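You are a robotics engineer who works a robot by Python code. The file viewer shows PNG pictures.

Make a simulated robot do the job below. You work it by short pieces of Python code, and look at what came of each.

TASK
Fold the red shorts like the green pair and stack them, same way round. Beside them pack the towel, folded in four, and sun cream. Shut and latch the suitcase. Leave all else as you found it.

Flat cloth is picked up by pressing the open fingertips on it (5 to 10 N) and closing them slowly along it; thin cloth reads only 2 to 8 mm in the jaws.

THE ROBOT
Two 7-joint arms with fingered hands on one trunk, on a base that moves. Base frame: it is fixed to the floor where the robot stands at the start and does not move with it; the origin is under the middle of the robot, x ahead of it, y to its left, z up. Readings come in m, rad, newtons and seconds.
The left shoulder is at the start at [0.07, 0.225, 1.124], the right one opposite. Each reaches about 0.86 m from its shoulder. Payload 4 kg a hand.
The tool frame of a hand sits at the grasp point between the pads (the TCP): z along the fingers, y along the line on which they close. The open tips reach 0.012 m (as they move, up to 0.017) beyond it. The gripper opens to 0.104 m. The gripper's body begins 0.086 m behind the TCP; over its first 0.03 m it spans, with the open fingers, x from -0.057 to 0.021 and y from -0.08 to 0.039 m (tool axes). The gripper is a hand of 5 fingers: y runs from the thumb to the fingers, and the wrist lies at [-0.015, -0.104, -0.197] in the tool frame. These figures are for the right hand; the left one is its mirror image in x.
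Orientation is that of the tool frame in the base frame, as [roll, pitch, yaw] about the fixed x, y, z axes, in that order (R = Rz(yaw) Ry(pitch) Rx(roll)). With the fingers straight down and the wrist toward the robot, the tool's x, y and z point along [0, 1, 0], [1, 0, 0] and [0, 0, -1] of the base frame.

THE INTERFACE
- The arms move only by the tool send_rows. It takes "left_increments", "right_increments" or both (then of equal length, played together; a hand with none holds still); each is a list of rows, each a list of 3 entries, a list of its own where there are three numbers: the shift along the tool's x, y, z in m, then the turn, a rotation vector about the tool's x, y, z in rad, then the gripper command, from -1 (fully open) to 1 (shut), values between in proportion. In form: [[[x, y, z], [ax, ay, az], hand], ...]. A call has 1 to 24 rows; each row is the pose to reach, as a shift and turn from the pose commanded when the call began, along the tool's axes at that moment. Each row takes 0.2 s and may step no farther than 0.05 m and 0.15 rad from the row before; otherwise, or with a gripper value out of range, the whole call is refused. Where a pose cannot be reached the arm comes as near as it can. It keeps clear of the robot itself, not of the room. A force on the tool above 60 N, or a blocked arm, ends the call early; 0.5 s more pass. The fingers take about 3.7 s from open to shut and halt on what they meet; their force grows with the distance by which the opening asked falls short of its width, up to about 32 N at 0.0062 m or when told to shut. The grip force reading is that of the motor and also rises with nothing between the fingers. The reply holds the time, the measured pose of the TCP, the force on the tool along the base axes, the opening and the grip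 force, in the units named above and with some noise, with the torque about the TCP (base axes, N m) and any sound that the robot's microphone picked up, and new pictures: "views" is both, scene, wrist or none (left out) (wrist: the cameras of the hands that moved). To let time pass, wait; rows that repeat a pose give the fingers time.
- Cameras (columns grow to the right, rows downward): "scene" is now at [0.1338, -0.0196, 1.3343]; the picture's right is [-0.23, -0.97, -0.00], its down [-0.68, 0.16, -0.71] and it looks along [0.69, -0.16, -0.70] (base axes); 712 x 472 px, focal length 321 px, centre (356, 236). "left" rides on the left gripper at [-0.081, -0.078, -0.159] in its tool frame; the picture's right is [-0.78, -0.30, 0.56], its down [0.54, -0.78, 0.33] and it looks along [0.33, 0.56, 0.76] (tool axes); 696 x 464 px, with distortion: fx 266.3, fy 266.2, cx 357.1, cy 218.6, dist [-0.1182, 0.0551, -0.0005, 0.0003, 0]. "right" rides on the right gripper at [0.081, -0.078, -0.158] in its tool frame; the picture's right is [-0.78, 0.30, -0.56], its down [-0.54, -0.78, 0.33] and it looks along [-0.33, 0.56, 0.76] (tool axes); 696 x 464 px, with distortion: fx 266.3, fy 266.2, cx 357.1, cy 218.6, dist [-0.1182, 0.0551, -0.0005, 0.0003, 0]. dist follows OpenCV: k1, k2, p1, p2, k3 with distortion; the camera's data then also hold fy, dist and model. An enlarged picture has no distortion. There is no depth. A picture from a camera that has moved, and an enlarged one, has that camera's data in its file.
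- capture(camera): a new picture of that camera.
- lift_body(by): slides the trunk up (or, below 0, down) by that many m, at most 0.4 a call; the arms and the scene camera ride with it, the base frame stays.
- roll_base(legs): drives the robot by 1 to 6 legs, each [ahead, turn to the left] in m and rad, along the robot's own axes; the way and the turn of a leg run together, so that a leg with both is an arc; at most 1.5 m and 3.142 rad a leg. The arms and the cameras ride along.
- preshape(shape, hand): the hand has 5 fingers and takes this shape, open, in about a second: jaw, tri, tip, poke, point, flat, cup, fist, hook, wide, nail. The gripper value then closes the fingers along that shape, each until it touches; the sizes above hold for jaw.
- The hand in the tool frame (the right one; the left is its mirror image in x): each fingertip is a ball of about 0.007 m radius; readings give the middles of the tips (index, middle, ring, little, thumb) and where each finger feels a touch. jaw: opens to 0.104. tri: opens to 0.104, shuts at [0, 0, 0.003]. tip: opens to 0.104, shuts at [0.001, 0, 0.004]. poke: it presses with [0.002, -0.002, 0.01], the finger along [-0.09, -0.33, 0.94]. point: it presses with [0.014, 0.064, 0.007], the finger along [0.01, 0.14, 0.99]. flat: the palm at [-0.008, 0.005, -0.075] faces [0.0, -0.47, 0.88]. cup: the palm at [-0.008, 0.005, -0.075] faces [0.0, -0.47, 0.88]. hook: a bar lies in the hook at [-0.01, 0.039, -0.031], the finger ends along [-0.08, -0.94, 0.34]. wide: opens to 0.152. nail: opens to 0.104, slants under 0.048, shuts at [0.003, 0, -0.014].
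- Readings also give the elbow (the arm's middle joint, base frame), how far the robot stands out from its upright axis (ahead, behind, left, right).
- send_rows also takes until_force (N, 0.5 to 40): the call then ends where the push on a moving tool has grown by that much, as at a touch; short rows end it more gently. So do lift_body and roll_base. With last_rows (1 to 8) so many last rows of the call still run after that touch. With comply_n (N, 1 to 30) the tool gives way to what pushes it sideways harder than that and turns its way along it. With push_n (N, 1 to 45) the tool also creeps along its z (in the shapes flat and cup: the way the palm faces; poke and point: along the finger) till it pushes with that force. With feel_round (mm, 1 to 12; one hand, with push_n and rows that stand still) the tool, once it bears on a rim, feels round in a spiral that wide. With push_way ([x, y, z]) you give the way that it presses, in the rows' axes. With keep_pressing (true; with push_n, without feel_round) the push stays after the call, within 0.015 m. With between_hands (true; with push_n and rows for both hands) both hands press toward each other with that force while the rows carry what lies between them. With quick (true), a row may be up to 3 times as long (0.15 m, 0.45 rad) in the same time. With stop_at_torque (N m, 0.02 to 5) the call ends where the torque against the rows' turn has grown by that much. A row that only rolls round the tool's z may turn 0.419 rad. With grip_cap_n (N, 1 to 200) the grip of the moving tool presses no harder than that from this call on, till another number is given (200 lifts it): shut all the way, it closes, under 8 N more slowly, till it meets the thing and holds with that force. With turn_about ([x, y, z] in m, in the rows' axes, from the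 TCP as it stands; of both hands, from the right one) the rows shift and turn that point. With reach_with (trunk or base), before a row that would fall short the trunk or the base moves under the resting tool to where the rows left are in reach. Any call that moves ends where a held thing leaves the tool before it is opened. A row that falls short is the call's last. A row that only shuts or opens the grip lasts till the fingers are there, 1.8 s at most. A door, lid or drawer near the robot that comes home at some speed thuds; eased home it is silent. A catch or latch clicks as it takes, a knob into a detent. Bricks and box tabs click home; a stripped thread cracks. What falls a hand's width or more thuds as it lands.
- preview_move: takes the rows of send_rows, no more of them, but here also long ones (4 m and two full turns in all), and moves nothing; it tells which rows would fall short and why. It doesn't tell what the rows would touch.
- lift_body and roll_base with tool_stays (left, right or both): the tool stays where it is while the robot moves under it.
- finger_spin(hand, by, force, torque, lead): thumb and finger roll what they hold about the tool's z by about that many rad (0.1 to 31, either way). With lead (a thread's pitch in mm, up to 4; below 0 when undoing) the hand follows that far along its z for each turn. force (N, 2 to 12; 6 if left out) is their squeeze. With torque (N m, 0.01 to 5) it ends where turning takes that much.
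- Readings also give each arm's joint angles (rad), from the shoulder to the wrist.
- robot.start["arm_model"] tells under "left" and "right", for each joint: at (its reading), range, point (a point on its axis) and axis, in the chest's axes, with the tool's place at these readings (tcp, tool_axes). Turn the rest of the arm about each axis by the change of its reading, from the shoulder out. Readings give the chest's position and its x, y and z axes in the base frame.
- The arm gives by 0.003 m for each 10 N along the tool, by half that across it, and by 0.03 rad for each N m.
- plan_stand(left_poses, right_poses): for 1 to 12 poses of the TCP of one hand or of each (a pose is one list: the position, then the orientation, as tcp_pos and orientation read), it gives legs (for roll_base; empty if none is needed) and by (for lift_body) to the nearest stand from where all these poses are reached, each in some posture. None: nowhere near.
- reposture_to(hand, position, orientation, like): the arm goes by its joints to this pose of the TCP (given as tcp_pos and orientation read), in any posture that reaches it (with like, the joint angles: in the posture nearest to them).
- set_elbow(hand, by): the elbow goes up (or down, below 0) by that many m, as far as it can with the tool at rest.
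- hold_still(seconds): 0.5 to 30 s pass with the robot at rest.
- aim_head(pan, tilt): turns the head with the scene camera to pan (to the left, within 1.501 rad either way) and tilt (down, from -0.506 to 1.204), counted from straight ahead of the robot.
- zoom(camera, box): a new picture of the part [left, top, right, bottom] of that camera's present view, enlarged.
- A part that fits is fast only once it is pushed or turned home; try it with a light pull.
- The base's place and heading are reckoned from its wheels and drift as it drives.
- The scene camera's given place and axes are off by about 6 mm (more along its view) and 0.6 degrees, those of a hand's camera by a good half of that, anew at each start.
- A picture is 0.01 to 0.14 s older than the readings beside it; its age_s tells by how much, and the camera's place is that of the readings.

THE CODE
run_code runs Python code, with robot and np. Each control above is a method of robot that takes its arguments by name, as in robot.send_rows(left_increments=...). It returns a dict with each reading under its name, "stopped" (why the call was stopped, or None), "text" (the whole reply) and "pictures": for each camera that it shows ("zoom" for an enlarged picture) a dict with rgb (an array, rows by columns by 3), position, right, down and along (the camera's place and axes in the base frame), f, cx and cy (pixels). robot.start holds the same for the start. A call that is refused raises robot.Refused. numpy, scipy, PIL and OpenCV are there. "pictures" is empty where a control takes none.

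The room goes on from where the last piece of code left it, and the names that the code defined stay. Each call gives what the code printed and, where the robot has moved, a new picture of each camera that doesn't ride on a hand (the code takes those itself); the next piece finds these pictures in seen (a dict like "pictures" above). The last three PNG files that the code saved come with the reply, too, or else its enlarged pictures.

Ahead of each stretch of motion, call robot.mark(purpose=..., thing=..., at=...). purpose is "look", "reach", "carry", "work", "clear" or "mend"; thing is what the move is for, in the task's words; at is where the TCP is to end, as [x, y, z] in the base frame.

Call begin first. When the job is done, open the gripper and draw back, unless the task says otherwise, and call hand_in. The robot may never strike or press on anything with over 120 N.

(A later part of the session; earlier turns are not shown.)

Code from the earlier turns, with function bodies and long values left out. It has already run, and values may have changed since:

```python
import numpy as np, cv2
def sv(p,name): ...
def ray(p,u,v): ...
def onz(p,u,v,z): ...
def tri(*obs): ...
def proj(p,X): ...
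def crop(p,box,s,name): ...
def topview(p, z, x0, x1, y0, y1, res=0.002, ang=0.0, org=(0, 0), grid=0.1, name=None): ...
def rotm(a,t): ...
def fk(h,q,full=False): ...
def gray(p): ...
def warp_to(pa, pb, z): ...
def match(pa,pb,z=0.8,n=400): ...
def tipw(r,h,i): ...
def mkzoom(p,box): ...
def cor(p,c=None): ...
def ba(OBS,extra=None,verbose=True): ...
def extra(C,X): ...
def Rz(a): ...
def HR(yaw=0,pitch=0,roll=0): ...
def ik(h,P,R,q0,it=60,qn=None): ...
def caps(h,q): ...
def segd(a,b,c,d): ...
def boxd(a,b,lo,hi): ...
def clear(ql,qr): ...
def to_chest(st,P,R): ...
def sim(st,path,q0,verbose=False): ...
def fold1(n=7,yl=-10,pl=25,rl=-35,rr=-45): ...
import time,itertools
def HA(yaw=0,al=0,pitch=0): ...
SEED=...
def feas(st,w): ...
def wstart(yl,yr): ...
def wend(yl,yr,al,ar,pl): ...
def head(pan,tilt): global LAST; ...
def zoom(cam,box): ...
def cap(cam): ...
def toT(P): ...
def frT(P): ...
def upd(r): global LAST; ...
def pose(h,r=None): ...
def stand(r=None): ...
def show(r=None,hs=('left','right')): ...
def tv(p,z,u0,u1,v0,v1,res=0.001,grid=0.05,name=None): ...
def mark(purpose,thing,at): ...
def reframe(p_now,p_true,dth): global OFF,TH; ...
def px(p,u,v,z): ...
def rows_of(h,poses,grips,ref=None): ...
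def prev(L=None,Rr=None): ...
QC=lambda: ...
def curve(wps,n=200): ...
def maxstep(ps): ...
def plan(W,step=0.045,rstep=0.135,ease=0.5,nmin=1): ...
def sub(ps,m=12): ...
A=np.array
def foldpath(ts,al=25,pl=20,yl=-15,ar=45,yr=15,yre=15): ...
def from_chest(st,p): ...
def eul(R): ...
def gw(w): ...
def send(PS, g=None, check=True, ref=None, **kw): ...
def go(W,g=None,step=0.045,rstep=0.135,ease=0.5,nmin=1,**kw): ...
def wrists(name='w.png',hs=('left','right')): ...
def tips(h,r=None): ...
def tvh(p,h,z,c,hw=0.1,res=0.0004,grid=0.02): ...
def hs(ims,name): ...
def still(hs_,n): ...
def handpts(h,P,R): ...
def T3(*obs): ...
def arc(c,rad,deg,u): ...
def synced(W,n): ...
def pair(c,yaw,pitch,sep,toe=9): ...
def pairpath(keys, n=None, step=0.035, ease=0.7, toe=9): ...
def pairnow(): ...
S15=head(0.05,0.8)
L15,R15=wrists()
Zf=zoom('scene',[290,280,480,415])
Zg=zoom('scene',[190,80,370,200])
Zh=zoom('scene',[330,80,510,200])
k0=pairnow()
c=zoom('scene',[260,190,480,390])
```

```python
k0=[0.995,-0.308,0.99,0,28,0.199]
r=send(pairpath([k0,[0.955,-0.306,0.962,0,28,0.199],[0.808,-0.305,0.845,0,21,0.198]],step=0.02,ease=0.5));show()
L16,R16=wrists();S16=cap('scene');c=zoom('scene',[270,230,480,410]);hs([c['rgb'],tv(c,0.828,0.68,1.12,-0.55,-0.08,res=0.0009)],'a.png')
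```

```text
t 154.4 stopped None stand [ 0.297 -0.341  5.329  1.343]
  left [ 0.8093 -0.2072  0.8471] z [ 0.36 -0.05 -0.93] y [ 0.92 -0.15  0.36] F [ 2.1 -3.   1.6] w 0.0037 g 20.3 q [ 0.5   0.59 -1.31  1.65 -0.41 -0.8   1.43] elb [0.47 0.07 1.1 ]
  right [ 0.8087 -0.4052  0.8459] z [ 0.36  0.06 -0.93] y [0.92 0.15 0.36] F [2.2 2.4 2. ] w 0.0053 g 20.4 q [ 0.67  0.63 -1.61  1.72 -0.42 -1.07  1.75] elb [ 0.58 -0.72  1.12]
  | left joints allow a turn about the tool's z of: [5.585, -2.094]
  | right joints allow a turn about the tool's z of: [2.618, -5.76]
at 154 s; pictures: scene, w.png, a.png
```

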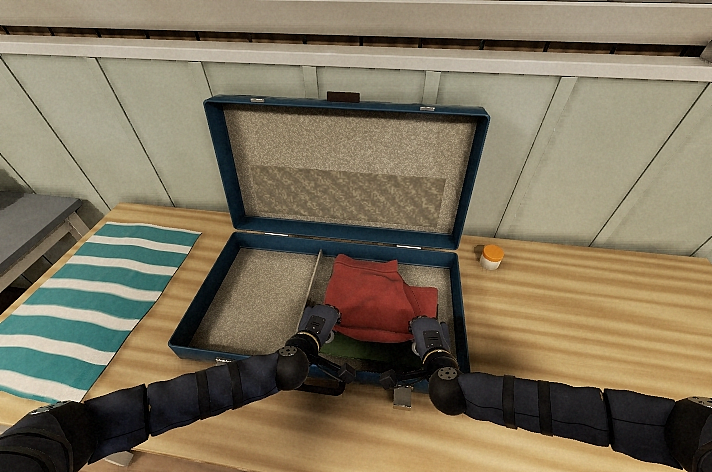

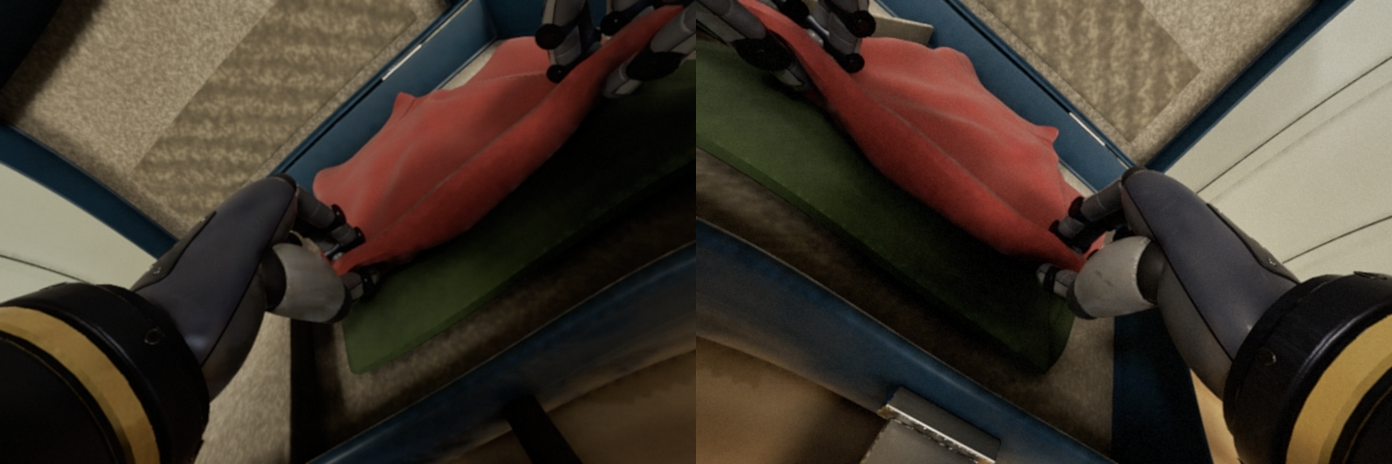

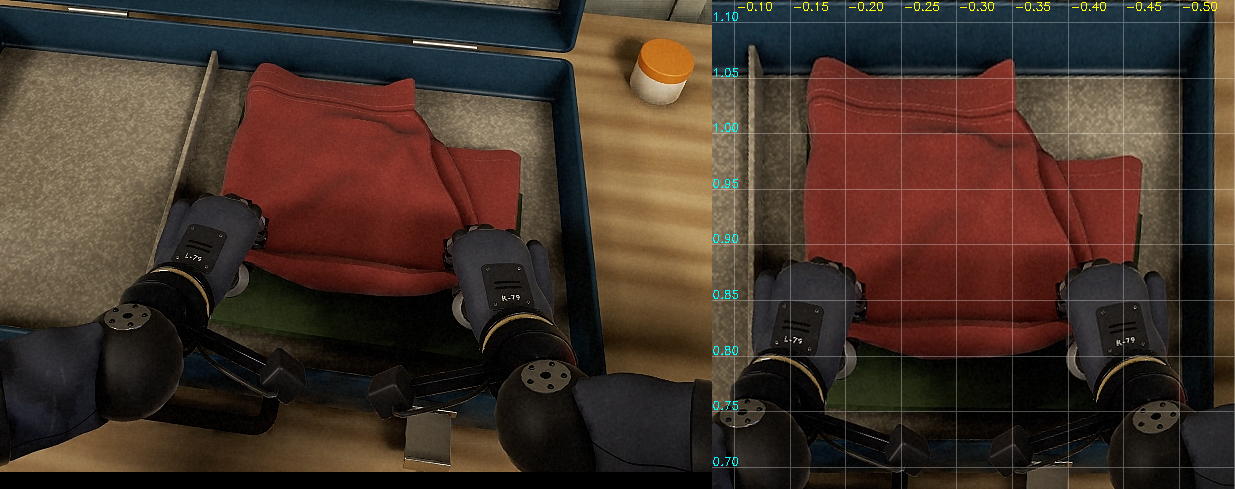

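```python
k0=[0.808,-0.305,0.845,0,21,0.198]
r=send(pairpath([k0,[0.789,-0.305,0.845,0,18,0.196]],n=3));show()
mark('clear','red shorts',[0.75,-0.42,1.0])
r=send(still(('left','right'),1),g={'left':gw(0.036),'right':gw(0.036)},check=False);show()
r=send(pairpath([[0.789,-0.305,0.845,0,18,0.196],[0.782,-0.305,0.875,0,20,0.196],[0.765,-0.305,0.905,0,22,0.2],[0.72,-0.30,1.0,0,15,0.3]],step=0.02));show()
L16,R16=wrists();S16=cap('scene');c=zoom('scene',[270,230,480,410]);hs([c['rgb'],tv(c,0.828,0.68,1.12,-0.55,-0.08,res=0.0009)],'a.png')
```

```text
t 155.5 stopped None stand [ 0.297 -0.341  5.329  1.343]
  left [ 0.7895 -0.2061  0.8452] z [ 0.31 -0.05 -0.95] y [ 0.94 -0.15  0.31] F [ 1.6 -1.   1.3] w 0.0035 g 20.3 q [ 0.52  0.62 -1.35  1.71 -0.33 -0.84  1.41] elb [0.47 0.08 1.1 ]
  right [ 0.7896 -0.4032  0.8455] z [ 0.31  0.05 -0.95] y [0.94 0.15 0.31] F [2.9 2.4 1.1] w 0.0053 g 19.2 q [ 0.67  0.63 -1.61  1.77 -0.35 -1.12  1.71] elb [ 0.57 -0.72  1.12]
  | left joints allow a turn about the tool's z of: [5.585, -2.094]
  | right joints allow a turn about the tool's z of: [2.618, -5.76]
t 157.1 stopped None stand [ 0.297 -0.341  5.329  1.343]
  left [ 0.7895 -0.2059  0.845 ] z [ 0.31 -0.05 -0.95] y [ 0.94 -0.15  0.31] F [-0.6  1.3 -1.4] w 0.0368 g 0.1 q [ 0.52  0.62 -1.35  1.71 -0.33 -0.84  1.41] elb [0.47 0.08 1.1 ]
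  right [ 0.7882 -0.4038  0.8443] z [ 0.3   0.04 -0.95] y [0.94 0.15 0.31] F [-0.1 -1.   0.5] w 0.0361 g 0.1 q [ 0.67  0.64 -1.61  1.77 -0.35 -1.12  1.7 ] elb [ 0.57 -0.72  1.12]
  | left joints allow a turn about the tool's z of: [5.585, -2.094]
  | right joints allow a turn about the tool's z of: [2.618, -5.76]
t 159.9 stopped None stand [ 0.297 -0.341  5.329  1.343]
  left [ 0.7187 -0.1505  0.9989] z [ 0.25 -0.04 -0.97] y [ 0.96 -0.15  0.25] F [ 1.1  0.1 -1.9] w 0.0366 g 0.1 q [ 0.61  1.   -1.25  2.34  0.03 -1.13  1.24] elb [0.44 0.17 1.19]
  right [ 0.7201 -0.4496  1.0001] z [ 0.25  0.04 -0.97] y [0.95 0.16 0.26] F [ 0.6  0.5 -1.6] w 0.0368 g 0.0 q [ 0.78  0.94 -1.52  2.41 -0.09 -1.41  1.51] elb [ 0.56 -0.8   1.19]
  | left joints allow a turn about the tool's z of: [5.061, -1.047]
  | right joints allow a turn about the tool's z of: [0.698, -1.396]
at 160 s; pictures: scene, w.png, a.png
```

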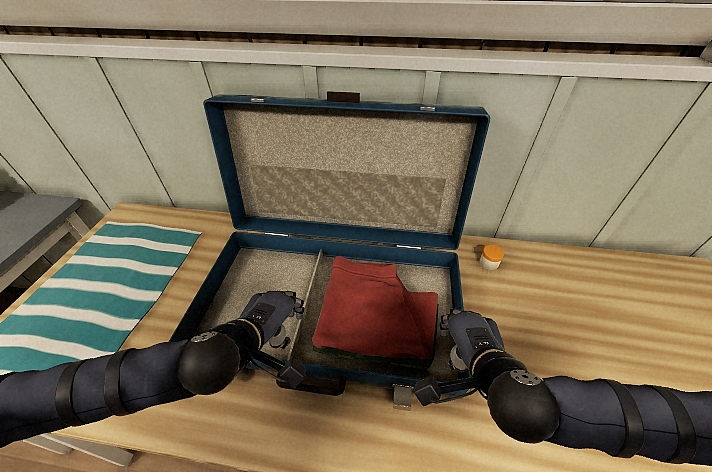

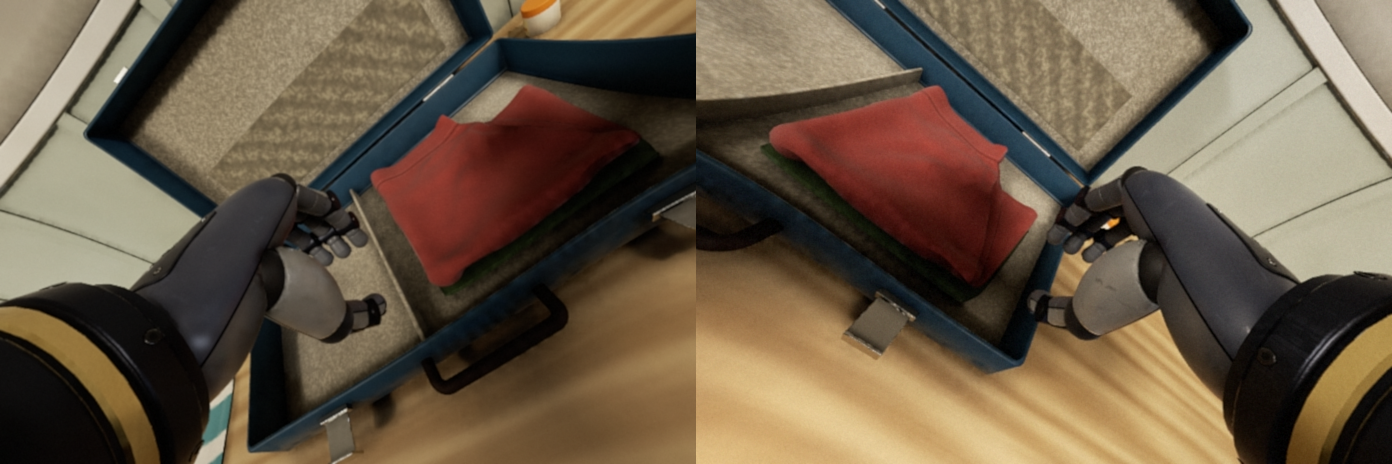

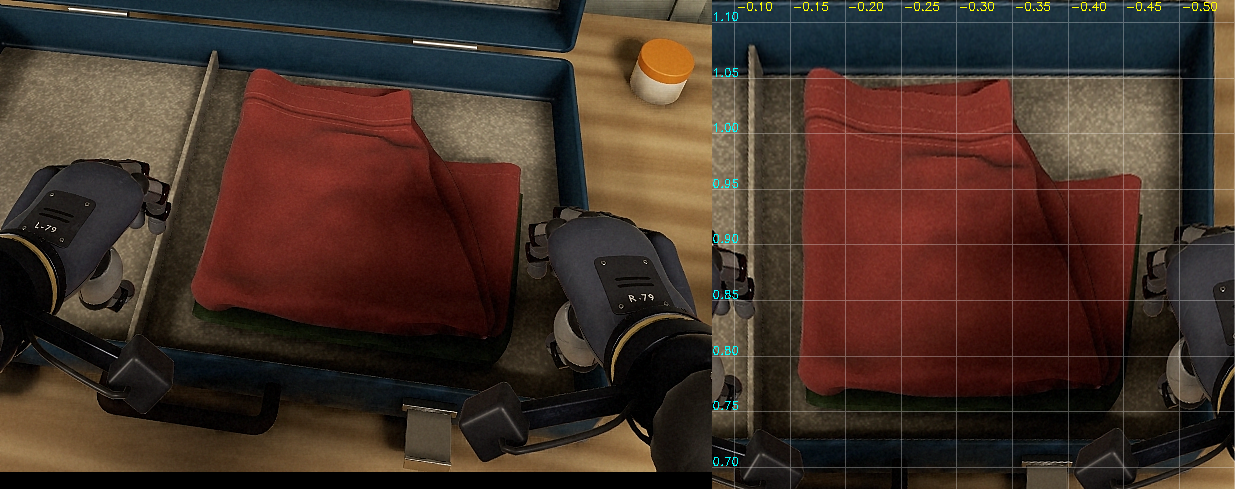

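```python
Zj=zoom('scene',[465,228,520,285])
mark('look','towel',pose('left')[0])
S17=head(0.85,0.75)
uv=proj(cor(S17),frT(np.array([[0.52,0.28,.8],[0.52,0.75,.8],[1.12,0.28,.8],[1.12,0.75,.8]])))[0];print(uv)
Z17=zoom('scene',[*np.maximum(uv.min(0)-8,0),*(uv.max(0)+8)])
hs([Z17['rgb'],tv(Z17,0.804,0.48,1.2,0.1,0.8,res=0.0012)],'a.png');sv(Zj,'b.png')
```

```text
[[278.0249 314.8951]
 [220.4525 227.0187]
 [429.7091 229.4158]
 [352.892  174.1441]]
at 161 s; pictures: scene, a.png, b.png
```

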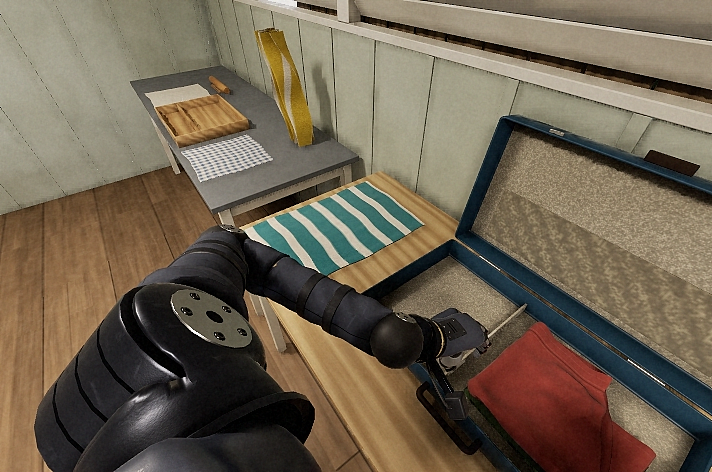

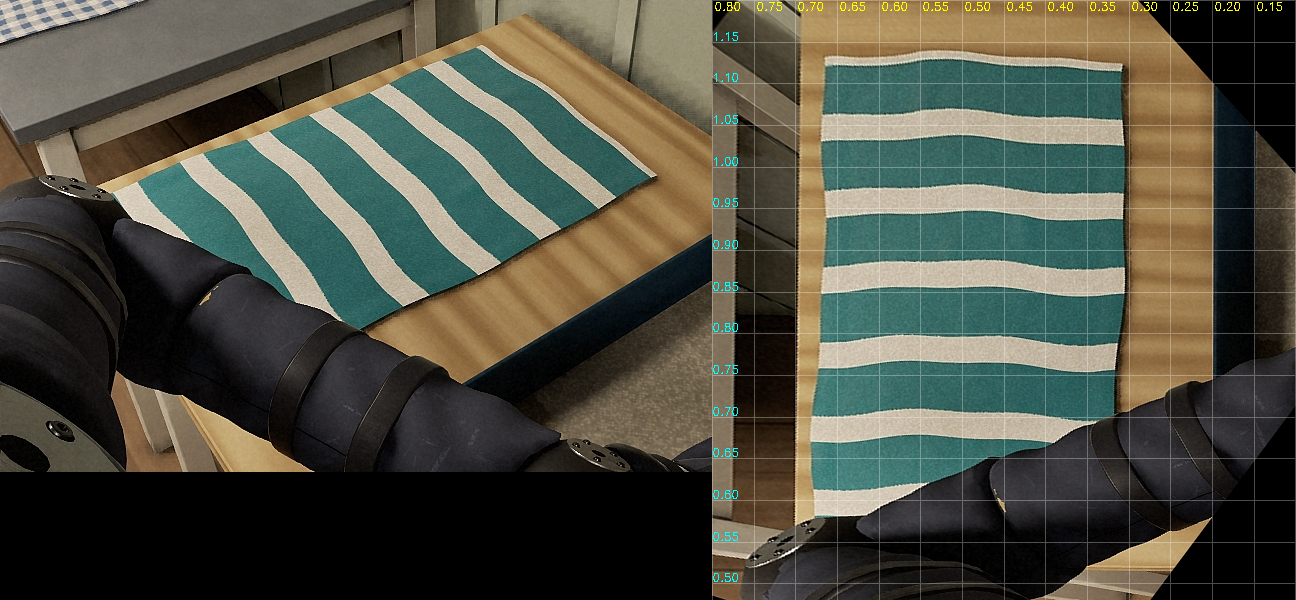

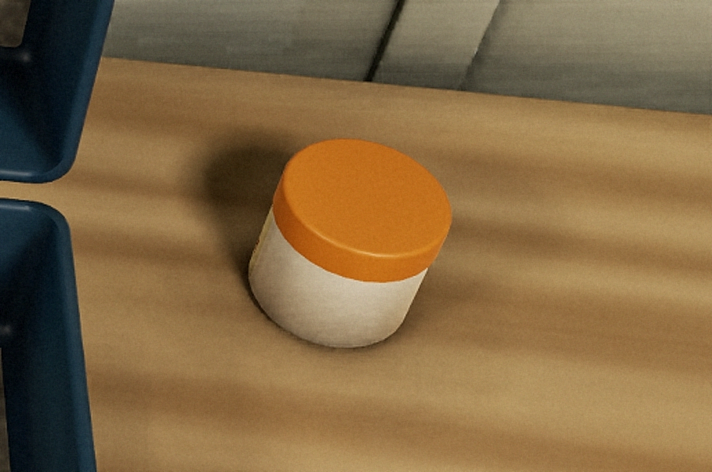

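```python
SEED['left']+=[A([1.3,0.9,-1.2,1.5,1.5,-1.2,-0.3]),A([1.0,0.6,-1.3,1.5,0.0,-1.2,2.2])]
SEED['right']+=[A([1.3,0.9,-1.2,1.5,1.5,-1.2,-0.3]),A([1.0,0.6,-1.3,1.5,0.0,-1.2,2.2])]
def w2(far,yl,yr,u0,v,z,al):
    ul,ur=(u0+0.223,u0) if far=='left' else (u0,u0+0.223)
    return {'left':([ul,v,z],HA(yl,al)),'right':([ur,v,z],HA(yr,al))}
t0=time.time()
for far,yl,yr in (('left',-80,80),('right',-80,80)):
  for vr in (0.1,0.2,0.3):
    row=[]
    for nm,ws in (('pinch',[w2(far,yl,yr,0.69,0.41,0.815,0)]),('drape',[w2(far,yl,yr,0.75,0.135,0.97,10),w2(far,yl,yr,0.75,0.0,0.825,20)])):
        out=[]
        for hd in (-45,-30,-15,0,15,30,45):
            bs=[feas((0.31,vr,hd,1.17),w) for w in ws]
            if all(bs): out.append((hd,round(min(b[0] for b in bs),3)))
        print(far,vr,nm,out)
print(time.time()-t0)
```

```text
left 0.1 pinch [(0, np.float64(0.029)), (15, np.float64(0.008))]
left 0.1 drape [(-30, np.float64(0.09)), (-15, np.float64(0.062))]
left 0.2 pinch [(-15, np.float64(0.038)), (0, np.float64(0.09)), (15, np.float64(0.05))]
left 0.2 drape [(-45, np.float64(0.065)), (-30, np.float64(0.082))]
left 0.3 pinch [(-30, np.float64(0.044)), (-15, np.float64(0.09)), (0, np.float64(0.09)), (15, np.float64(0.059))]
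left 0.3 drape [(-45, np.float64(0.012))]
right 0.1 pinch [(15, np.float64(-0.001)), (30, np.float64(0.09)), (45, np.float64(0.09))]
right 0.1 drape [(0, np.float64(0.037)), (15, np.float64(0.056))]
right 0.2 pinch [(15, np.float64(0.09)), (30, np.float64(0.09)), (45, np.float64(0.09))]
right 0.2 drape [(0, np.float64(0.008))]
right 0.3 pinch [(0, np.float64(0.085)), (15, np.float64(0.09)), (30, np.float64(0.09)), (45, np.float64(0.09))]
right 0.3 drape []
10.746438026428223
at 161 s; pictures: none, as the robot has not moved
```

```python
def w1(u,vc,z,p,toe=6,sep=0.312):
    a,b=pair([u,vc,z],0,p,sep,toe);return {'left':a,'right':b}
for zc in (1.342,1.28,1.22):
    for nm,ws in (('p1',[w1(0.848,0.49,0.812,1)]),('d1',[w1(0.85,0.47,1.08,12),w1(0.97,0.41,1.06,25),w1(0.70,0.41,0.82,25)]),('p2',[w2('left',-80,80,0.69,0.41,0.815,0)]),('d2',[w2('left',-80,80,0.75,0.135,0.99,10),w2('left',-80,80,0.75,0.0,0.825,20)])):
        out=[]
        for hd in (-38,-28,-18,-8,2,12):
            bs=[feas((0.31,0.19,hd,zc),w) for w in ws]
            if all(bs): out.append((hd,round(float(min(b[0] for b in bs)),3)))
        print(zc,nm,out)
```

```text
1.342 p1 [(2, 0.083), (12, 0.108)]
1.342 d1 [(-18, 0.022), (-8, 0.039), (2, 0.045), (12, 0.046)]
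1.342 p2 [(-8, 0.044), (2, 0.005)]
1.342 d2 []
1.28 p1 [(-8, 0.031), (2, 0.108), (12, 0.108)]
1.28 d1 [(-18, 0.017), (-8, 0.03), (2, 0.037), (12, 0.038)]
1.28 p2 [(-8, 0.062), (2, 0.065)]
1.28 d2 [(-38, 0.045), (-28, 0.014)]
1.22 p1 [(-8, 0.047), (2, 0.108), (12, 0.108)]
1.22 d1 [(-18, 0.017), (-8, 0.03), (2, 0.037), (12, 0.038)]
1.22 p2 [(-18, 0.007), (-8, 0.07), (2, 0.09), (12, 0.04)]
1.22 d2 [(-38, 0.09), (-28, 0.053)]
at 161 s; pictures: none, as the robot has not moved
```

```python
st=stand();d=A([0.305,0.20])-st[:2];a=np.degrees(np.arctan2(d[1],d[0]))
mark('reach','towel',[0.848,0.335,0.83])
r=upd(robot.roll_base(legs=[[0,np.radians(a-st[2])],[float(np.hypot(*d)),0],[0,np.radians(6-a)]]));show()
S18=head(0.2,0.9);L18,R18=wrists()
hs([tv(S18,0.804,0.48,1.2,-0.2,0.75,res=0.001)],'a.png')
```

```text
t 172.0 stopped None stand [0.301 0.216 7.334 1.343]
  left [0.716  0.4211 0.9985] z [ 0.25 -0.03 -0.97] y [ 0.96 -0.11  0.25] F [ 0.4  0.3 -1. ] w 0.0366 g 0.0 q [ 0.63  1.   -1.27  2.34  0.03 -1.13  1.25] elb [0.43 0.73 1.19]
  right [0.7286 0.1226 1.0003] z [ 0.25  0.05 -0.97] y [0.95 0.19 0.26] F [ 0.7 -1.2 -0.7] w 0.0368 g 0.0 q [ 0.77  0.94 -1.52  2.41 -0.09 -1.41  1.51] elb [ 0.58 -0.23  1.19]
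at 173 s; pictures: scene, w.png, a.png
```

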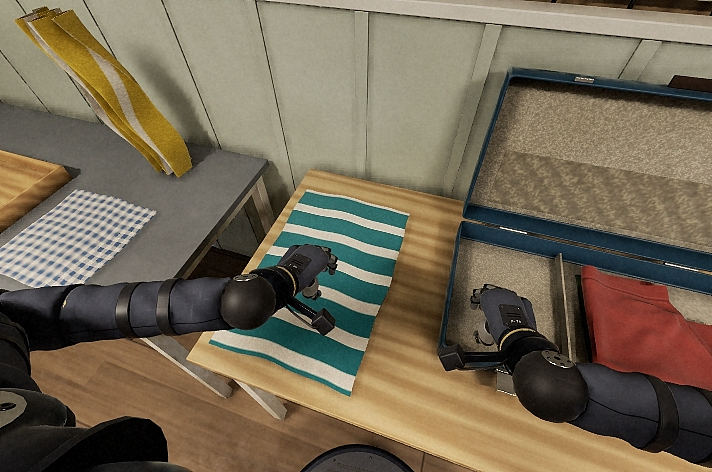

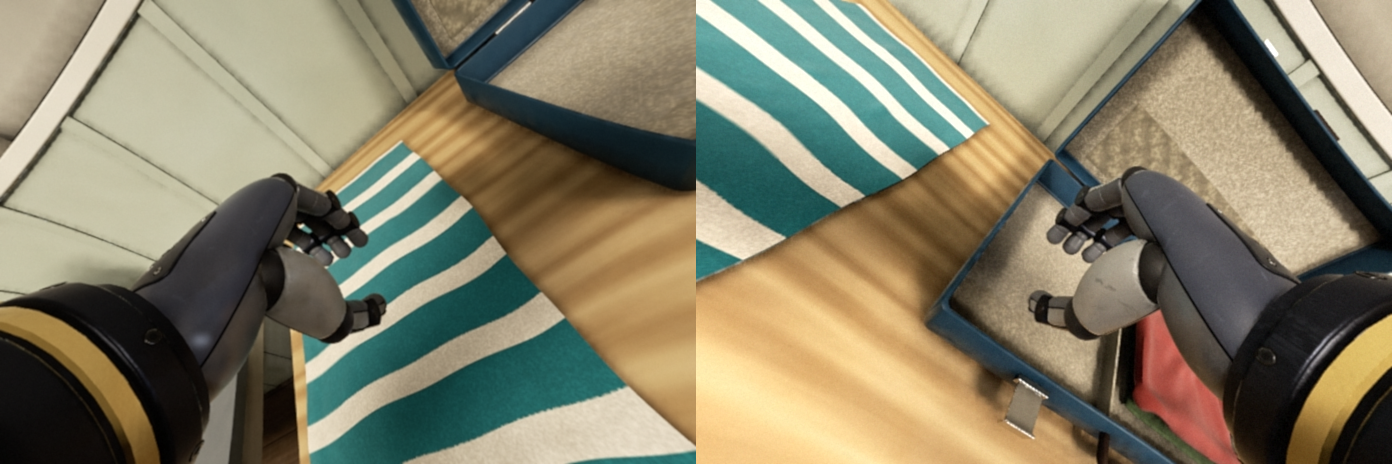

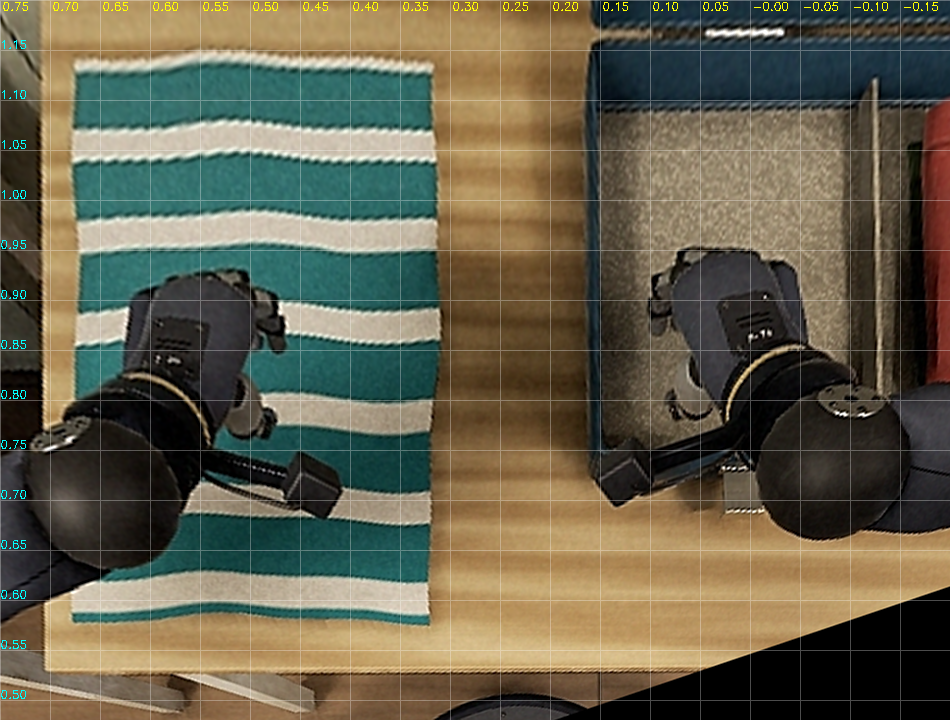

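```python
print('rim',px(S18,438,353,0.872),px(S18,461,219,0.872))
mark('reach','towel',[0.859,0.335,0.83])
gL=(A([0.859,0.647,0.832]),HA(0,0,1.3));gR=(A([0.859,0.337,0.832]),HA(0,0,1.3))
r=go({'left':[(A([0.83,0.60,0.925]),HA(-2,0,4)),gL],'right':[(A([0.82,0.295,0.94]),HA(2,0,4)),gR]},g={'left':gw(0.08),'right':gw(0.08)},step=0.035)
if r:
    show();L14,R14=wrists();hs([tvh(L14,'left',0.805,(0.86,0.62)),tvh(R14,'right',0.805,(0.86,0.36))],'a.png')
```

```text
rim [0.6993 0.1656 0.872 ] [1.0969 0.1675 0.872 ]
t 176.5 stopped None stand [0.301 0.216 7.334 1.344]
  left [0.8595 0.6468 0.8318] z [ 0.02  0.   -1.  ] y [ 1.   -0.    0.02] F [ 0.1 -0.3 -0.5] w 0.0803 g 0.0 q [ 0.85  0.84 -1.42  1.15  0.92 -0.4   0.51] elb [0.49 0.7  1.19]
  right [0.8591 0.3366 0.832 ] z [ 0.02 -0.   -1.  ] y [1.   0.   0.02] F [ 0.  -0.5  1.1] w 0.08 g 0.1 q [ 0.82  0.02 -1.44  1.08  0.15 -1.16  1.47] elb [0.64 0.05 1.12]
  | left joints allow a turn about the tool's z of: [0.0, -2.094]
  | right joints allow a turn about the tool's z of: [0.524, -1.047]
at 177 s; pictures: scene, w.png, a.png
```

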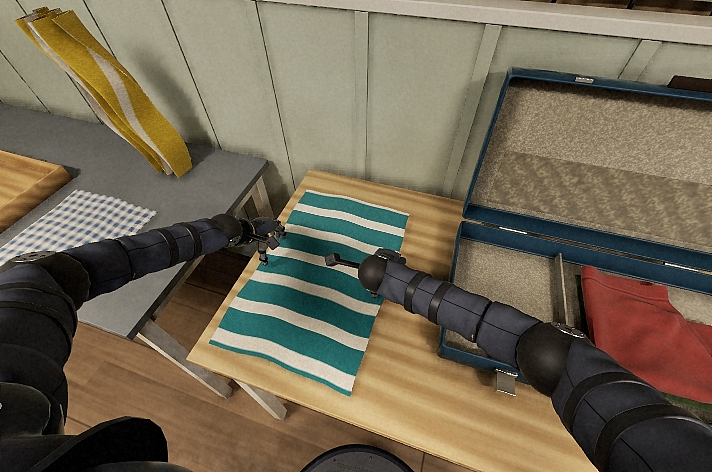

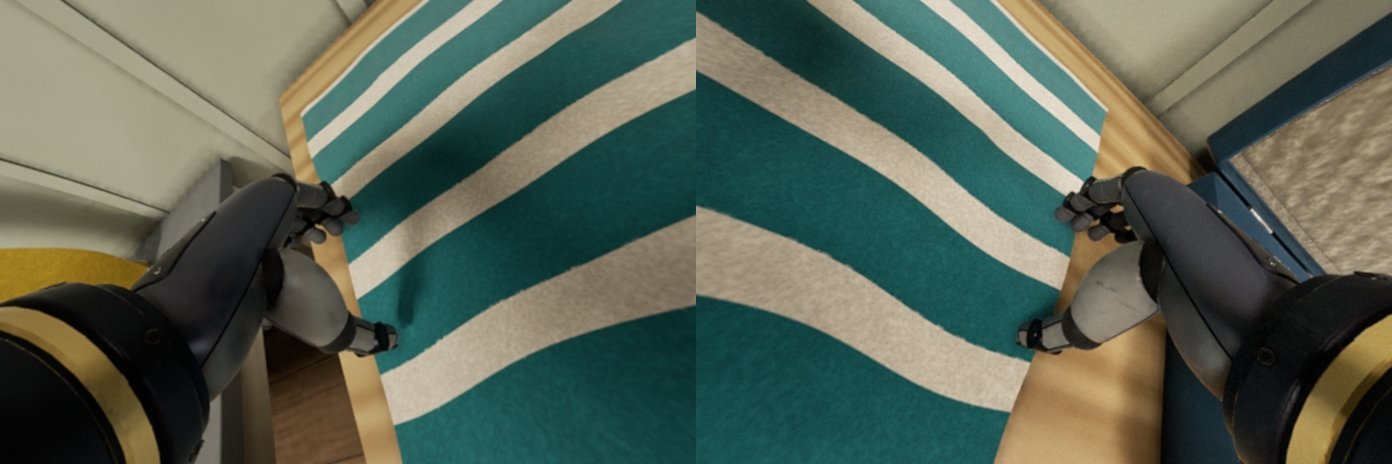

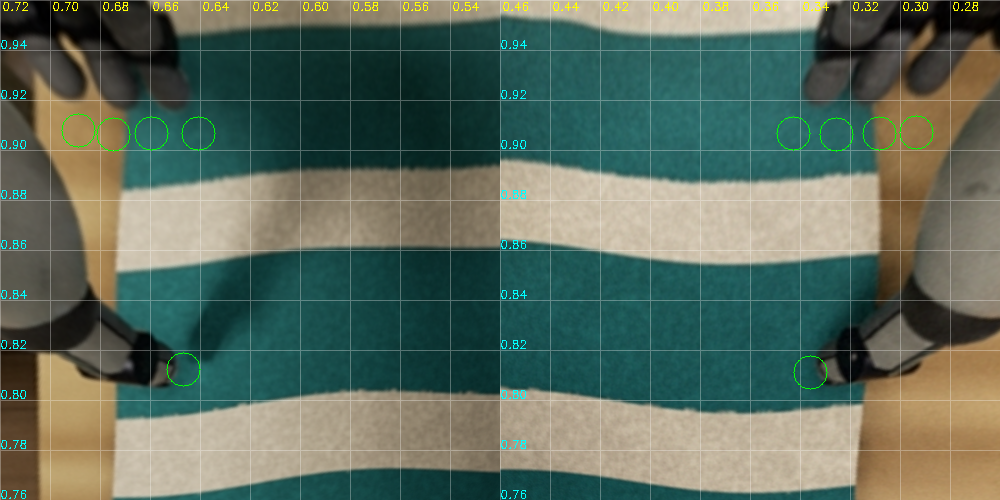

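```python
r=go({'left':[(A([0.857,0.647,0.819]),HA(0,0,1.3))],'right':[(A([0.857,0.337,0.819]),HA(0,0,1.3))]},step=0.01)
mark('work','towel',[0.857,0.337,0.813])
r=send(still(('left','right'),6),push_n=7.5,check=False);show()
gl=list(np.linspace(gw(0.08),1,10)[1:])
r=send(still(('left','right'),9),g={'left':gl,'right':gl},push_n=7.5,check=False,grip_cap_n=15);show()
L14,R14=wrists();c=zoom('scene',[190,170,440,400]);sv(c,'a.png')
```

```text
t 179.7 stopped None stand [0.301 0.216 7.334 1.344]
  left [0.8576 0.6458 0.8145] z [ 0.02  0.   -1.  ] y [1.   0.   0.02] F [-0.5  2.4  7.7] w 0.0812 g 0.0 q [ 0.83  0.8  -1.42  1.08  0.93 -0.36  0.48] elb [0.49 0.69 1.18]
  right [0.8563 0.3379 0.8145] z [ 0.02  0.   -1.  ] y [ 1.   -0.    0.02] F [ 0.3 -0.3  6.7] w 0.0798 g 0.1 q [ 0.79 -0.01 -1.45  1.    0.13 -1.11  1.48] elb [0.63 0.06 1.11]
  | left joints allow a turn about the tool's z of: [0.0, -1.92]
  | right joints allow a turn about the tool's z of: [0.524, -1.047]
t 183.6 stopped None stand [0.301 0.216 7.334 1.344]
  left [0.859  0.6451 0.8137] z [ 0.03 -0.   -1.  ] y [1.   0.   0.03] F [1.4 0.7 8.1] w 0.0161 g 15.3 q [ 0.83  0.8  -1.42  1.08  0.93 -0.34  0.48] elb [0.49 0.69 1.18]
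  right [0.8571 0.3381 0.8138] z [ 0.03  0.   -1.  ] y [1.   0.   0.03] F [ 1.7 -0.4  8.6] w 0.0175 g 15.2 q [ 0.79 -0.01 -1.45  1.    0.12 -1.11  1.49] elb [0.63 0.06 1.11]
  | left joints allow a turn about the tool's z of: [0.0, -1.92]
  | right joints allow a turn about the tool's z of: [0.524, -1.047]
at 184 s; pictures: scene, w.png, a.png
```

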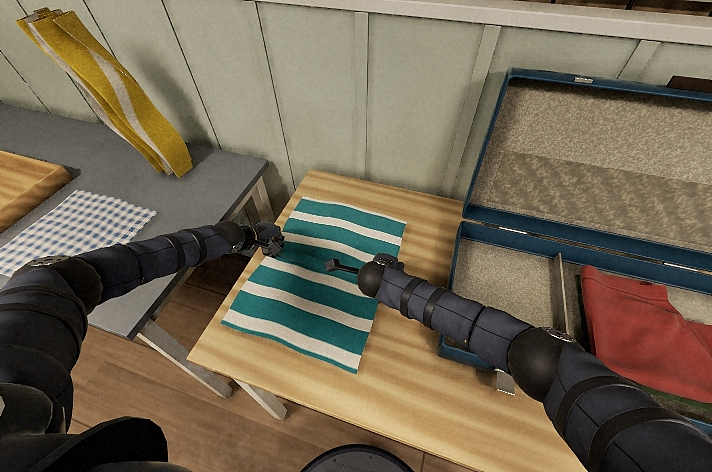

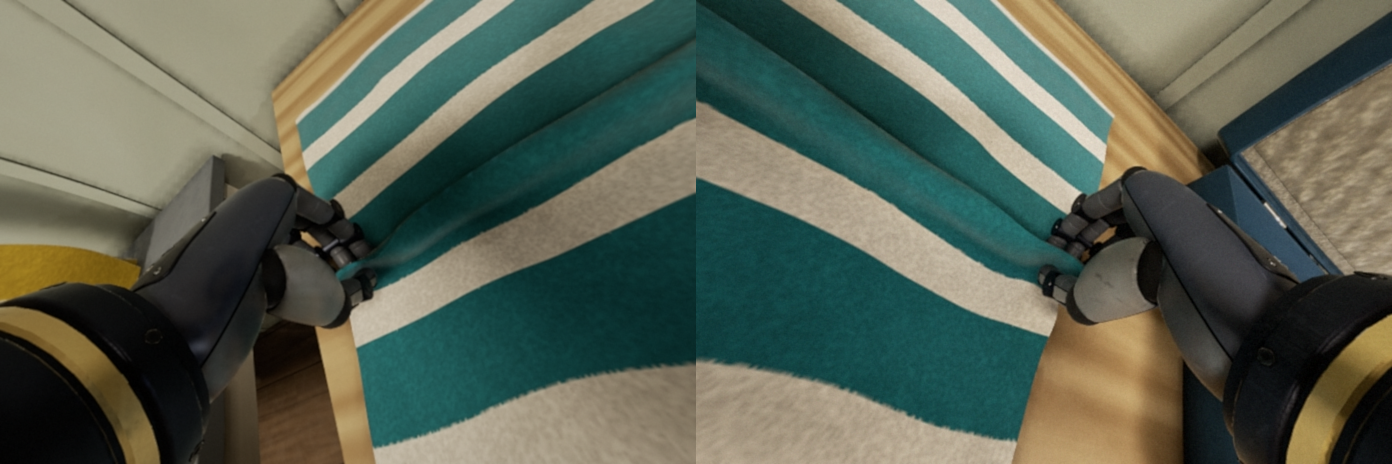

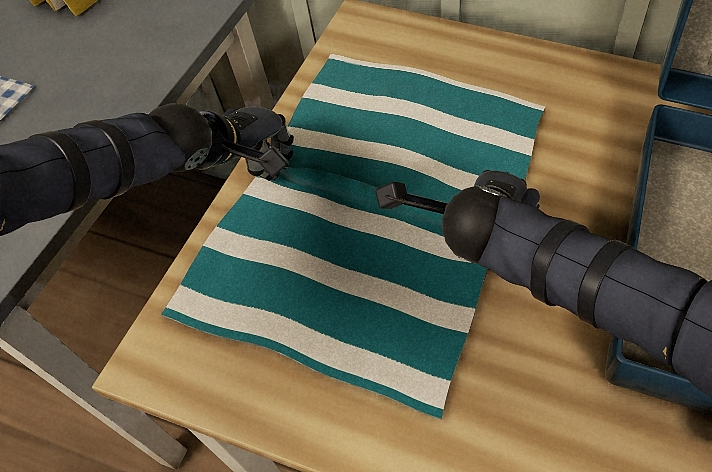

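```python
a=zoom('left',[320,170,500,320]);b=zoom('right',[220,170,400,320]);hs([a['rgb'],b['rgb']],'b.png')
mark('work','towel',[0.97,0.26,1.085])
k0=[0.858,0.4916,0.8125,0,1.5,0.308]
r=send(pairpath([k0,[0.858,0.49,0.93,0,6,0.31],[0.865,0.475,1.06,0,15,0.312],[0.91,0.44,1.105,0,22,0.312],[0.975,0.415,1.10,0,26,0.312]],step=0.03,toe=0));show()
L14,R14=wrists();c=zoom('scene',[170,120,440,360]);sv(c,'a.png')
```

```text
t 187.8 stopped None stand [0.301 0.216 7.334 1.342]
  left [0.9767 0.5704 1.0926] z [ 0.43  0.   -0.9 ] y [ 0.9  -0.    0.43] F [-0.6 -2.9 -0.4] w 0.0108 g 15.0 q [ 1.05  0.86 -1.16  1.53  0.52 -0.66  0.84] elb [0.51 0.71 1.24]
  right [0.9777 0.2581 1.0933] z [ 0.43 -0.   -0.9 ] y [0.9  0.   0.43] F [-0.   2.4 -0.9] w 0.0085 g 14.7 q [ 1.11  0.33 -1.31  1.58  0.08 -1.38  1.35] elb [ 0.7  -0.05  1.21]
  | left joints allow a turn about the tool's z of: [0.349, -2.793]
  | right joints allow a turn about the tool's z of: [1.92, -2.967]
at 189 s; pictures: scene, b.png, w.png, a.png
```

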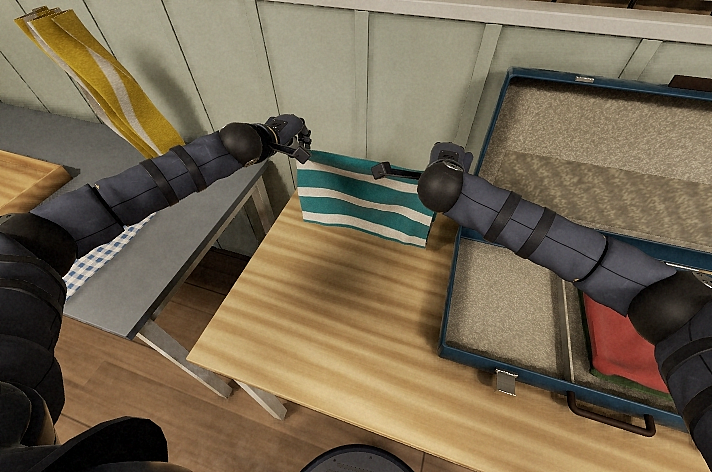

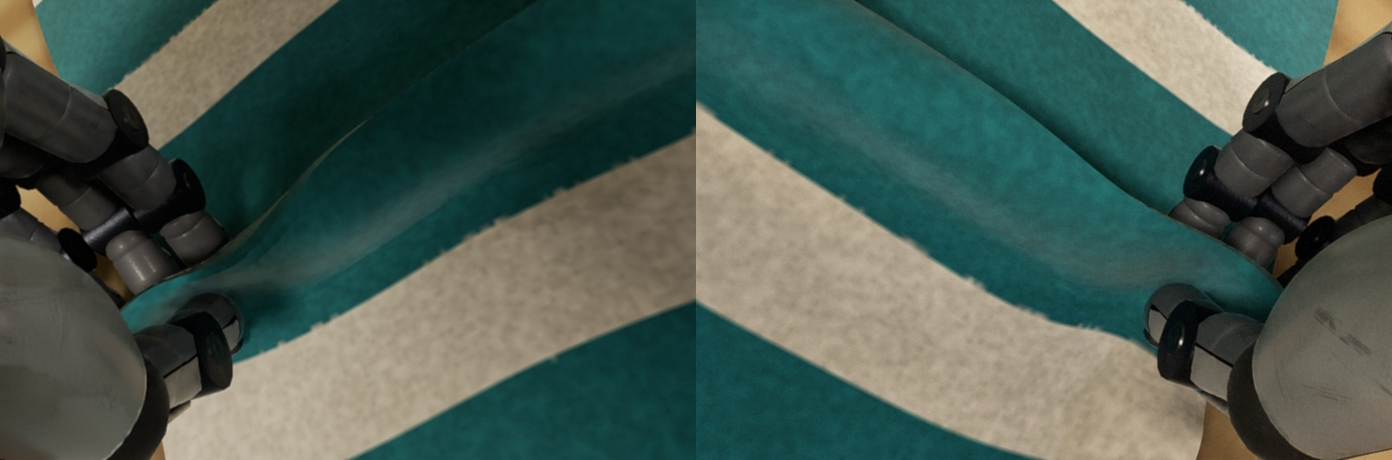

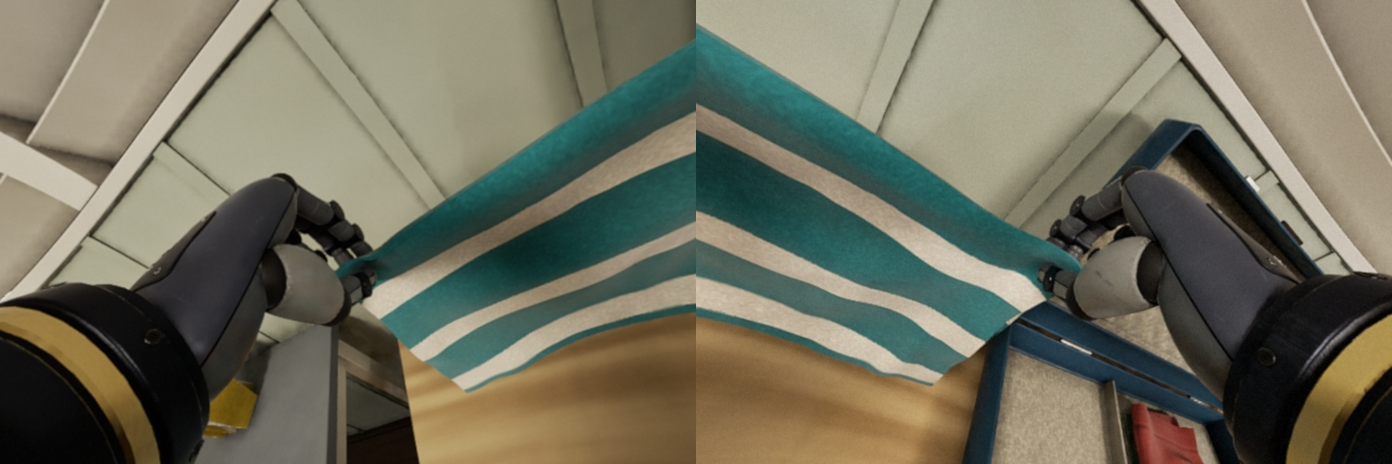

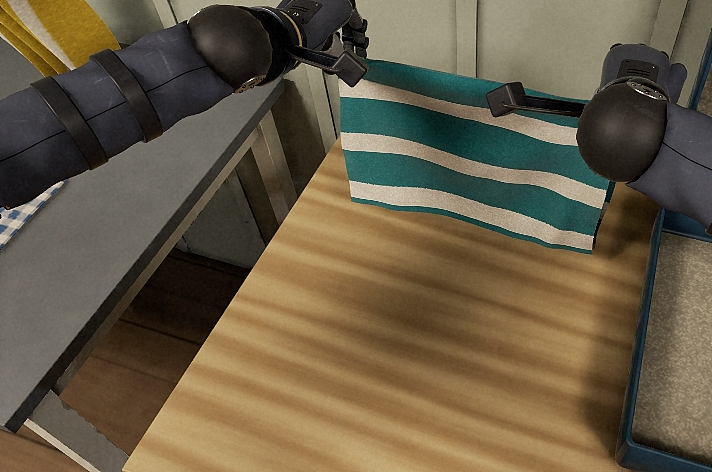

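```python
mark('work','towel',[0.715,0.258,0.828])
k0=[0.977,0.4145,1.093,0,25.5,0.312]
r=send(pairpath([k0,[0.962,0.4145,1.045,0,27,0.312],[0.90,0.4145,0.99,0,29,0.312],[0.715,0.4145,0.828,0,33,0.311]],step=0.028,toe=0,ease=0.5));show()
L14,R14=wrists();c=zoom('scene',[190,200,450,420]);hs([c['rgb'],tv(c,0.81,0.6,1.05,0.18,0.65,res=0.001)],'a.png')
```

```text
t 193.9 stopped None stand [0.301 0.216 7.334 1.344]
  left [0.715  0.5702 0.8265] z [ 0.55  0.   -0.84] y [0.84 0.   0.55] F [ 0.3 -0.2 -1. ] w 0.011 g 15.2 q [-0.37  0.44 -0.09  1.64 -1.36  0.    1.75] elb [0.23 0.57 1.06]
  right [0.715  0.261  0.8281] z [ 0.54  0.01 -0.84] y [ 0.84 -0.    0.54] F [ 1.3 -0.1  0.6] w 0.0085 g 15.0 q [ 0.5   0.24 -1.76  1.53 -0.71 -1.6   1.95] elb [ 0.56 -0.04  1.06]
  | left joints allow a turn about the tool's z of: [4.887, -2.269]
  | right joints allow a turn about the tool's z of: [1.222, -2.269]
at 194 s; pictures: scene, w.png, a.png
```

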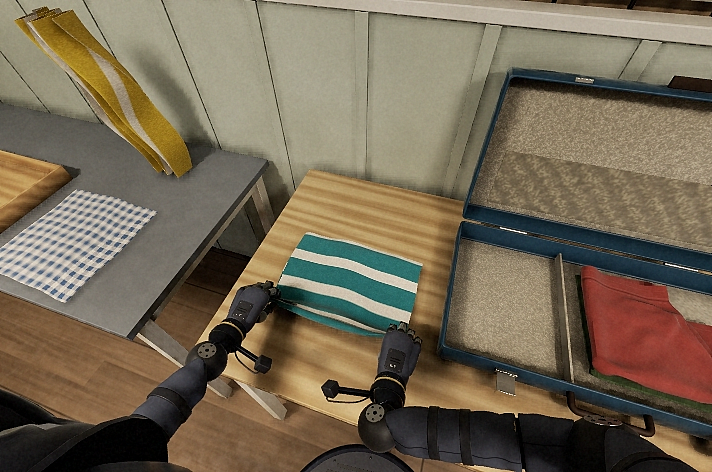

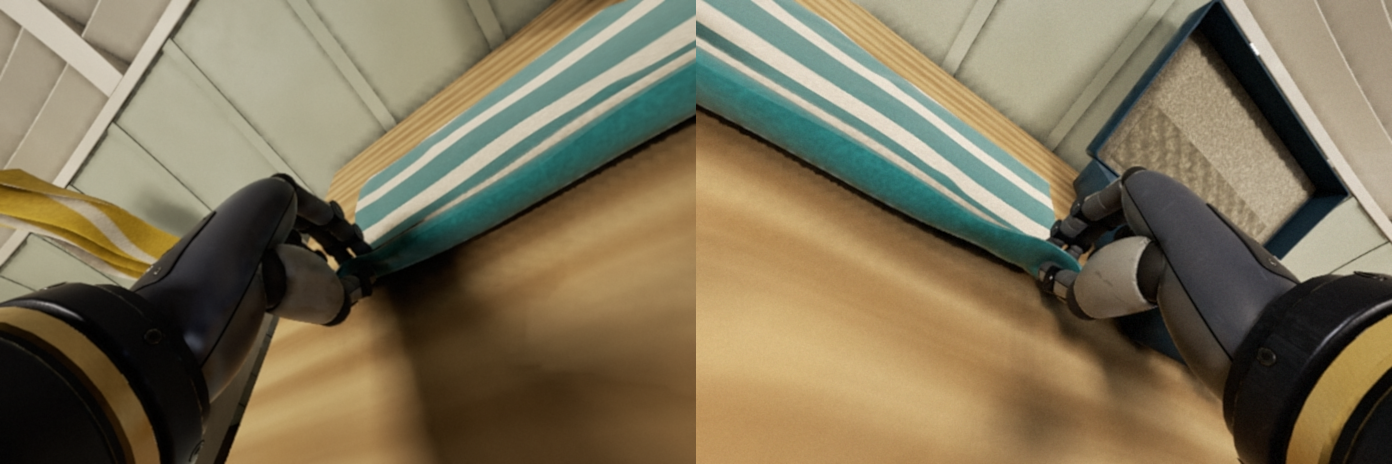

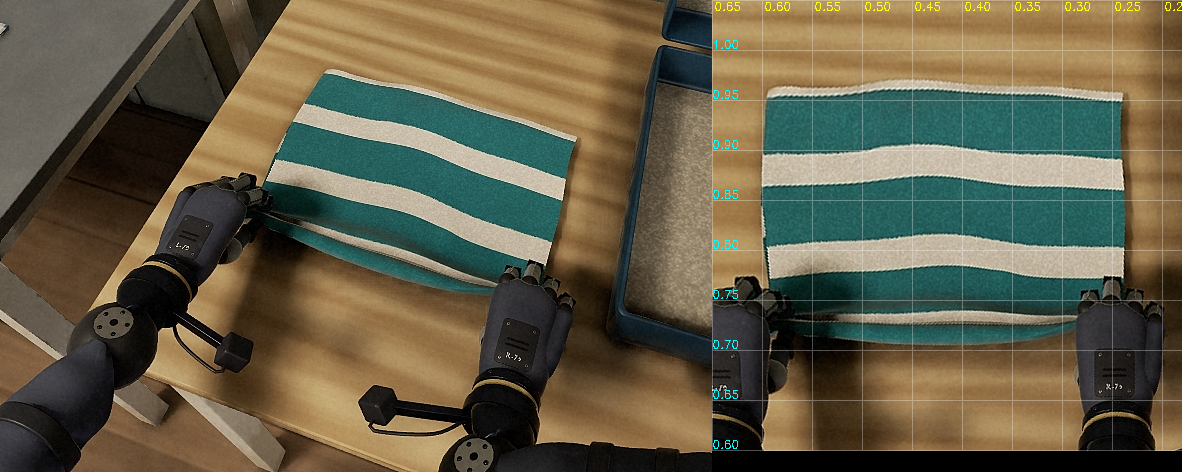

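```python
mark('clear','towel',[0.69,0.25,0.92])
r=send(still(('left','right'),1),g={'left':gw(0.036),'right':gw(0.036)},check=False)
r=send(pairpath([[0.715,0.4145,0.828,0,33,0.311],[0.69,0.4145,0.852,0,31,0.311],[0.68,0.42,0.885,0,20,0.33],[0.71,0.43,0.93,0,3,0.36]],step=0.02,toe=0));show()
L14,R14=wrists();c=zoom('scene',[190,200,450,420]);hs([c['rgb'],tv(c,0.811,0.6,1.05,0.18,0.65,res=0.001)],'a.png')
```

```text
t 198.3 stopped None stand [0.301 0.216 7.334 1.343]
  left [0.7104 0.6103 0.9297] z [ 0.05 -0.01 -1.  ] y [ 1.   -0.01  0.05] F [ 0.2  0.8 -0.7] w 0.0368 g 0.3 q [ 0.29  1.28 -0.87  1.99  0.48 -0.66  0.92] elb [0.35 0.76 1.24]
  right [0.7095 0.2506 0.93  ] z [ 0.06  0.   -1.  ] y [ 1.   -0.    0.06] F [-0.6 -1.8 -0.1] w 0.0363 g 0.1 q [ 0.62  0.37 -1.4   2.01 -0.03 -1.72  1.52] elb [ 0.6  -0.07  1.09]
  | left joints allow a turn about the tool's z of: [0.349, -2.269]
  | right joints allow a turn about the tool's z of: [0.698, -4.712]
at 198 s; pictures: scene, w.png, a.png
```

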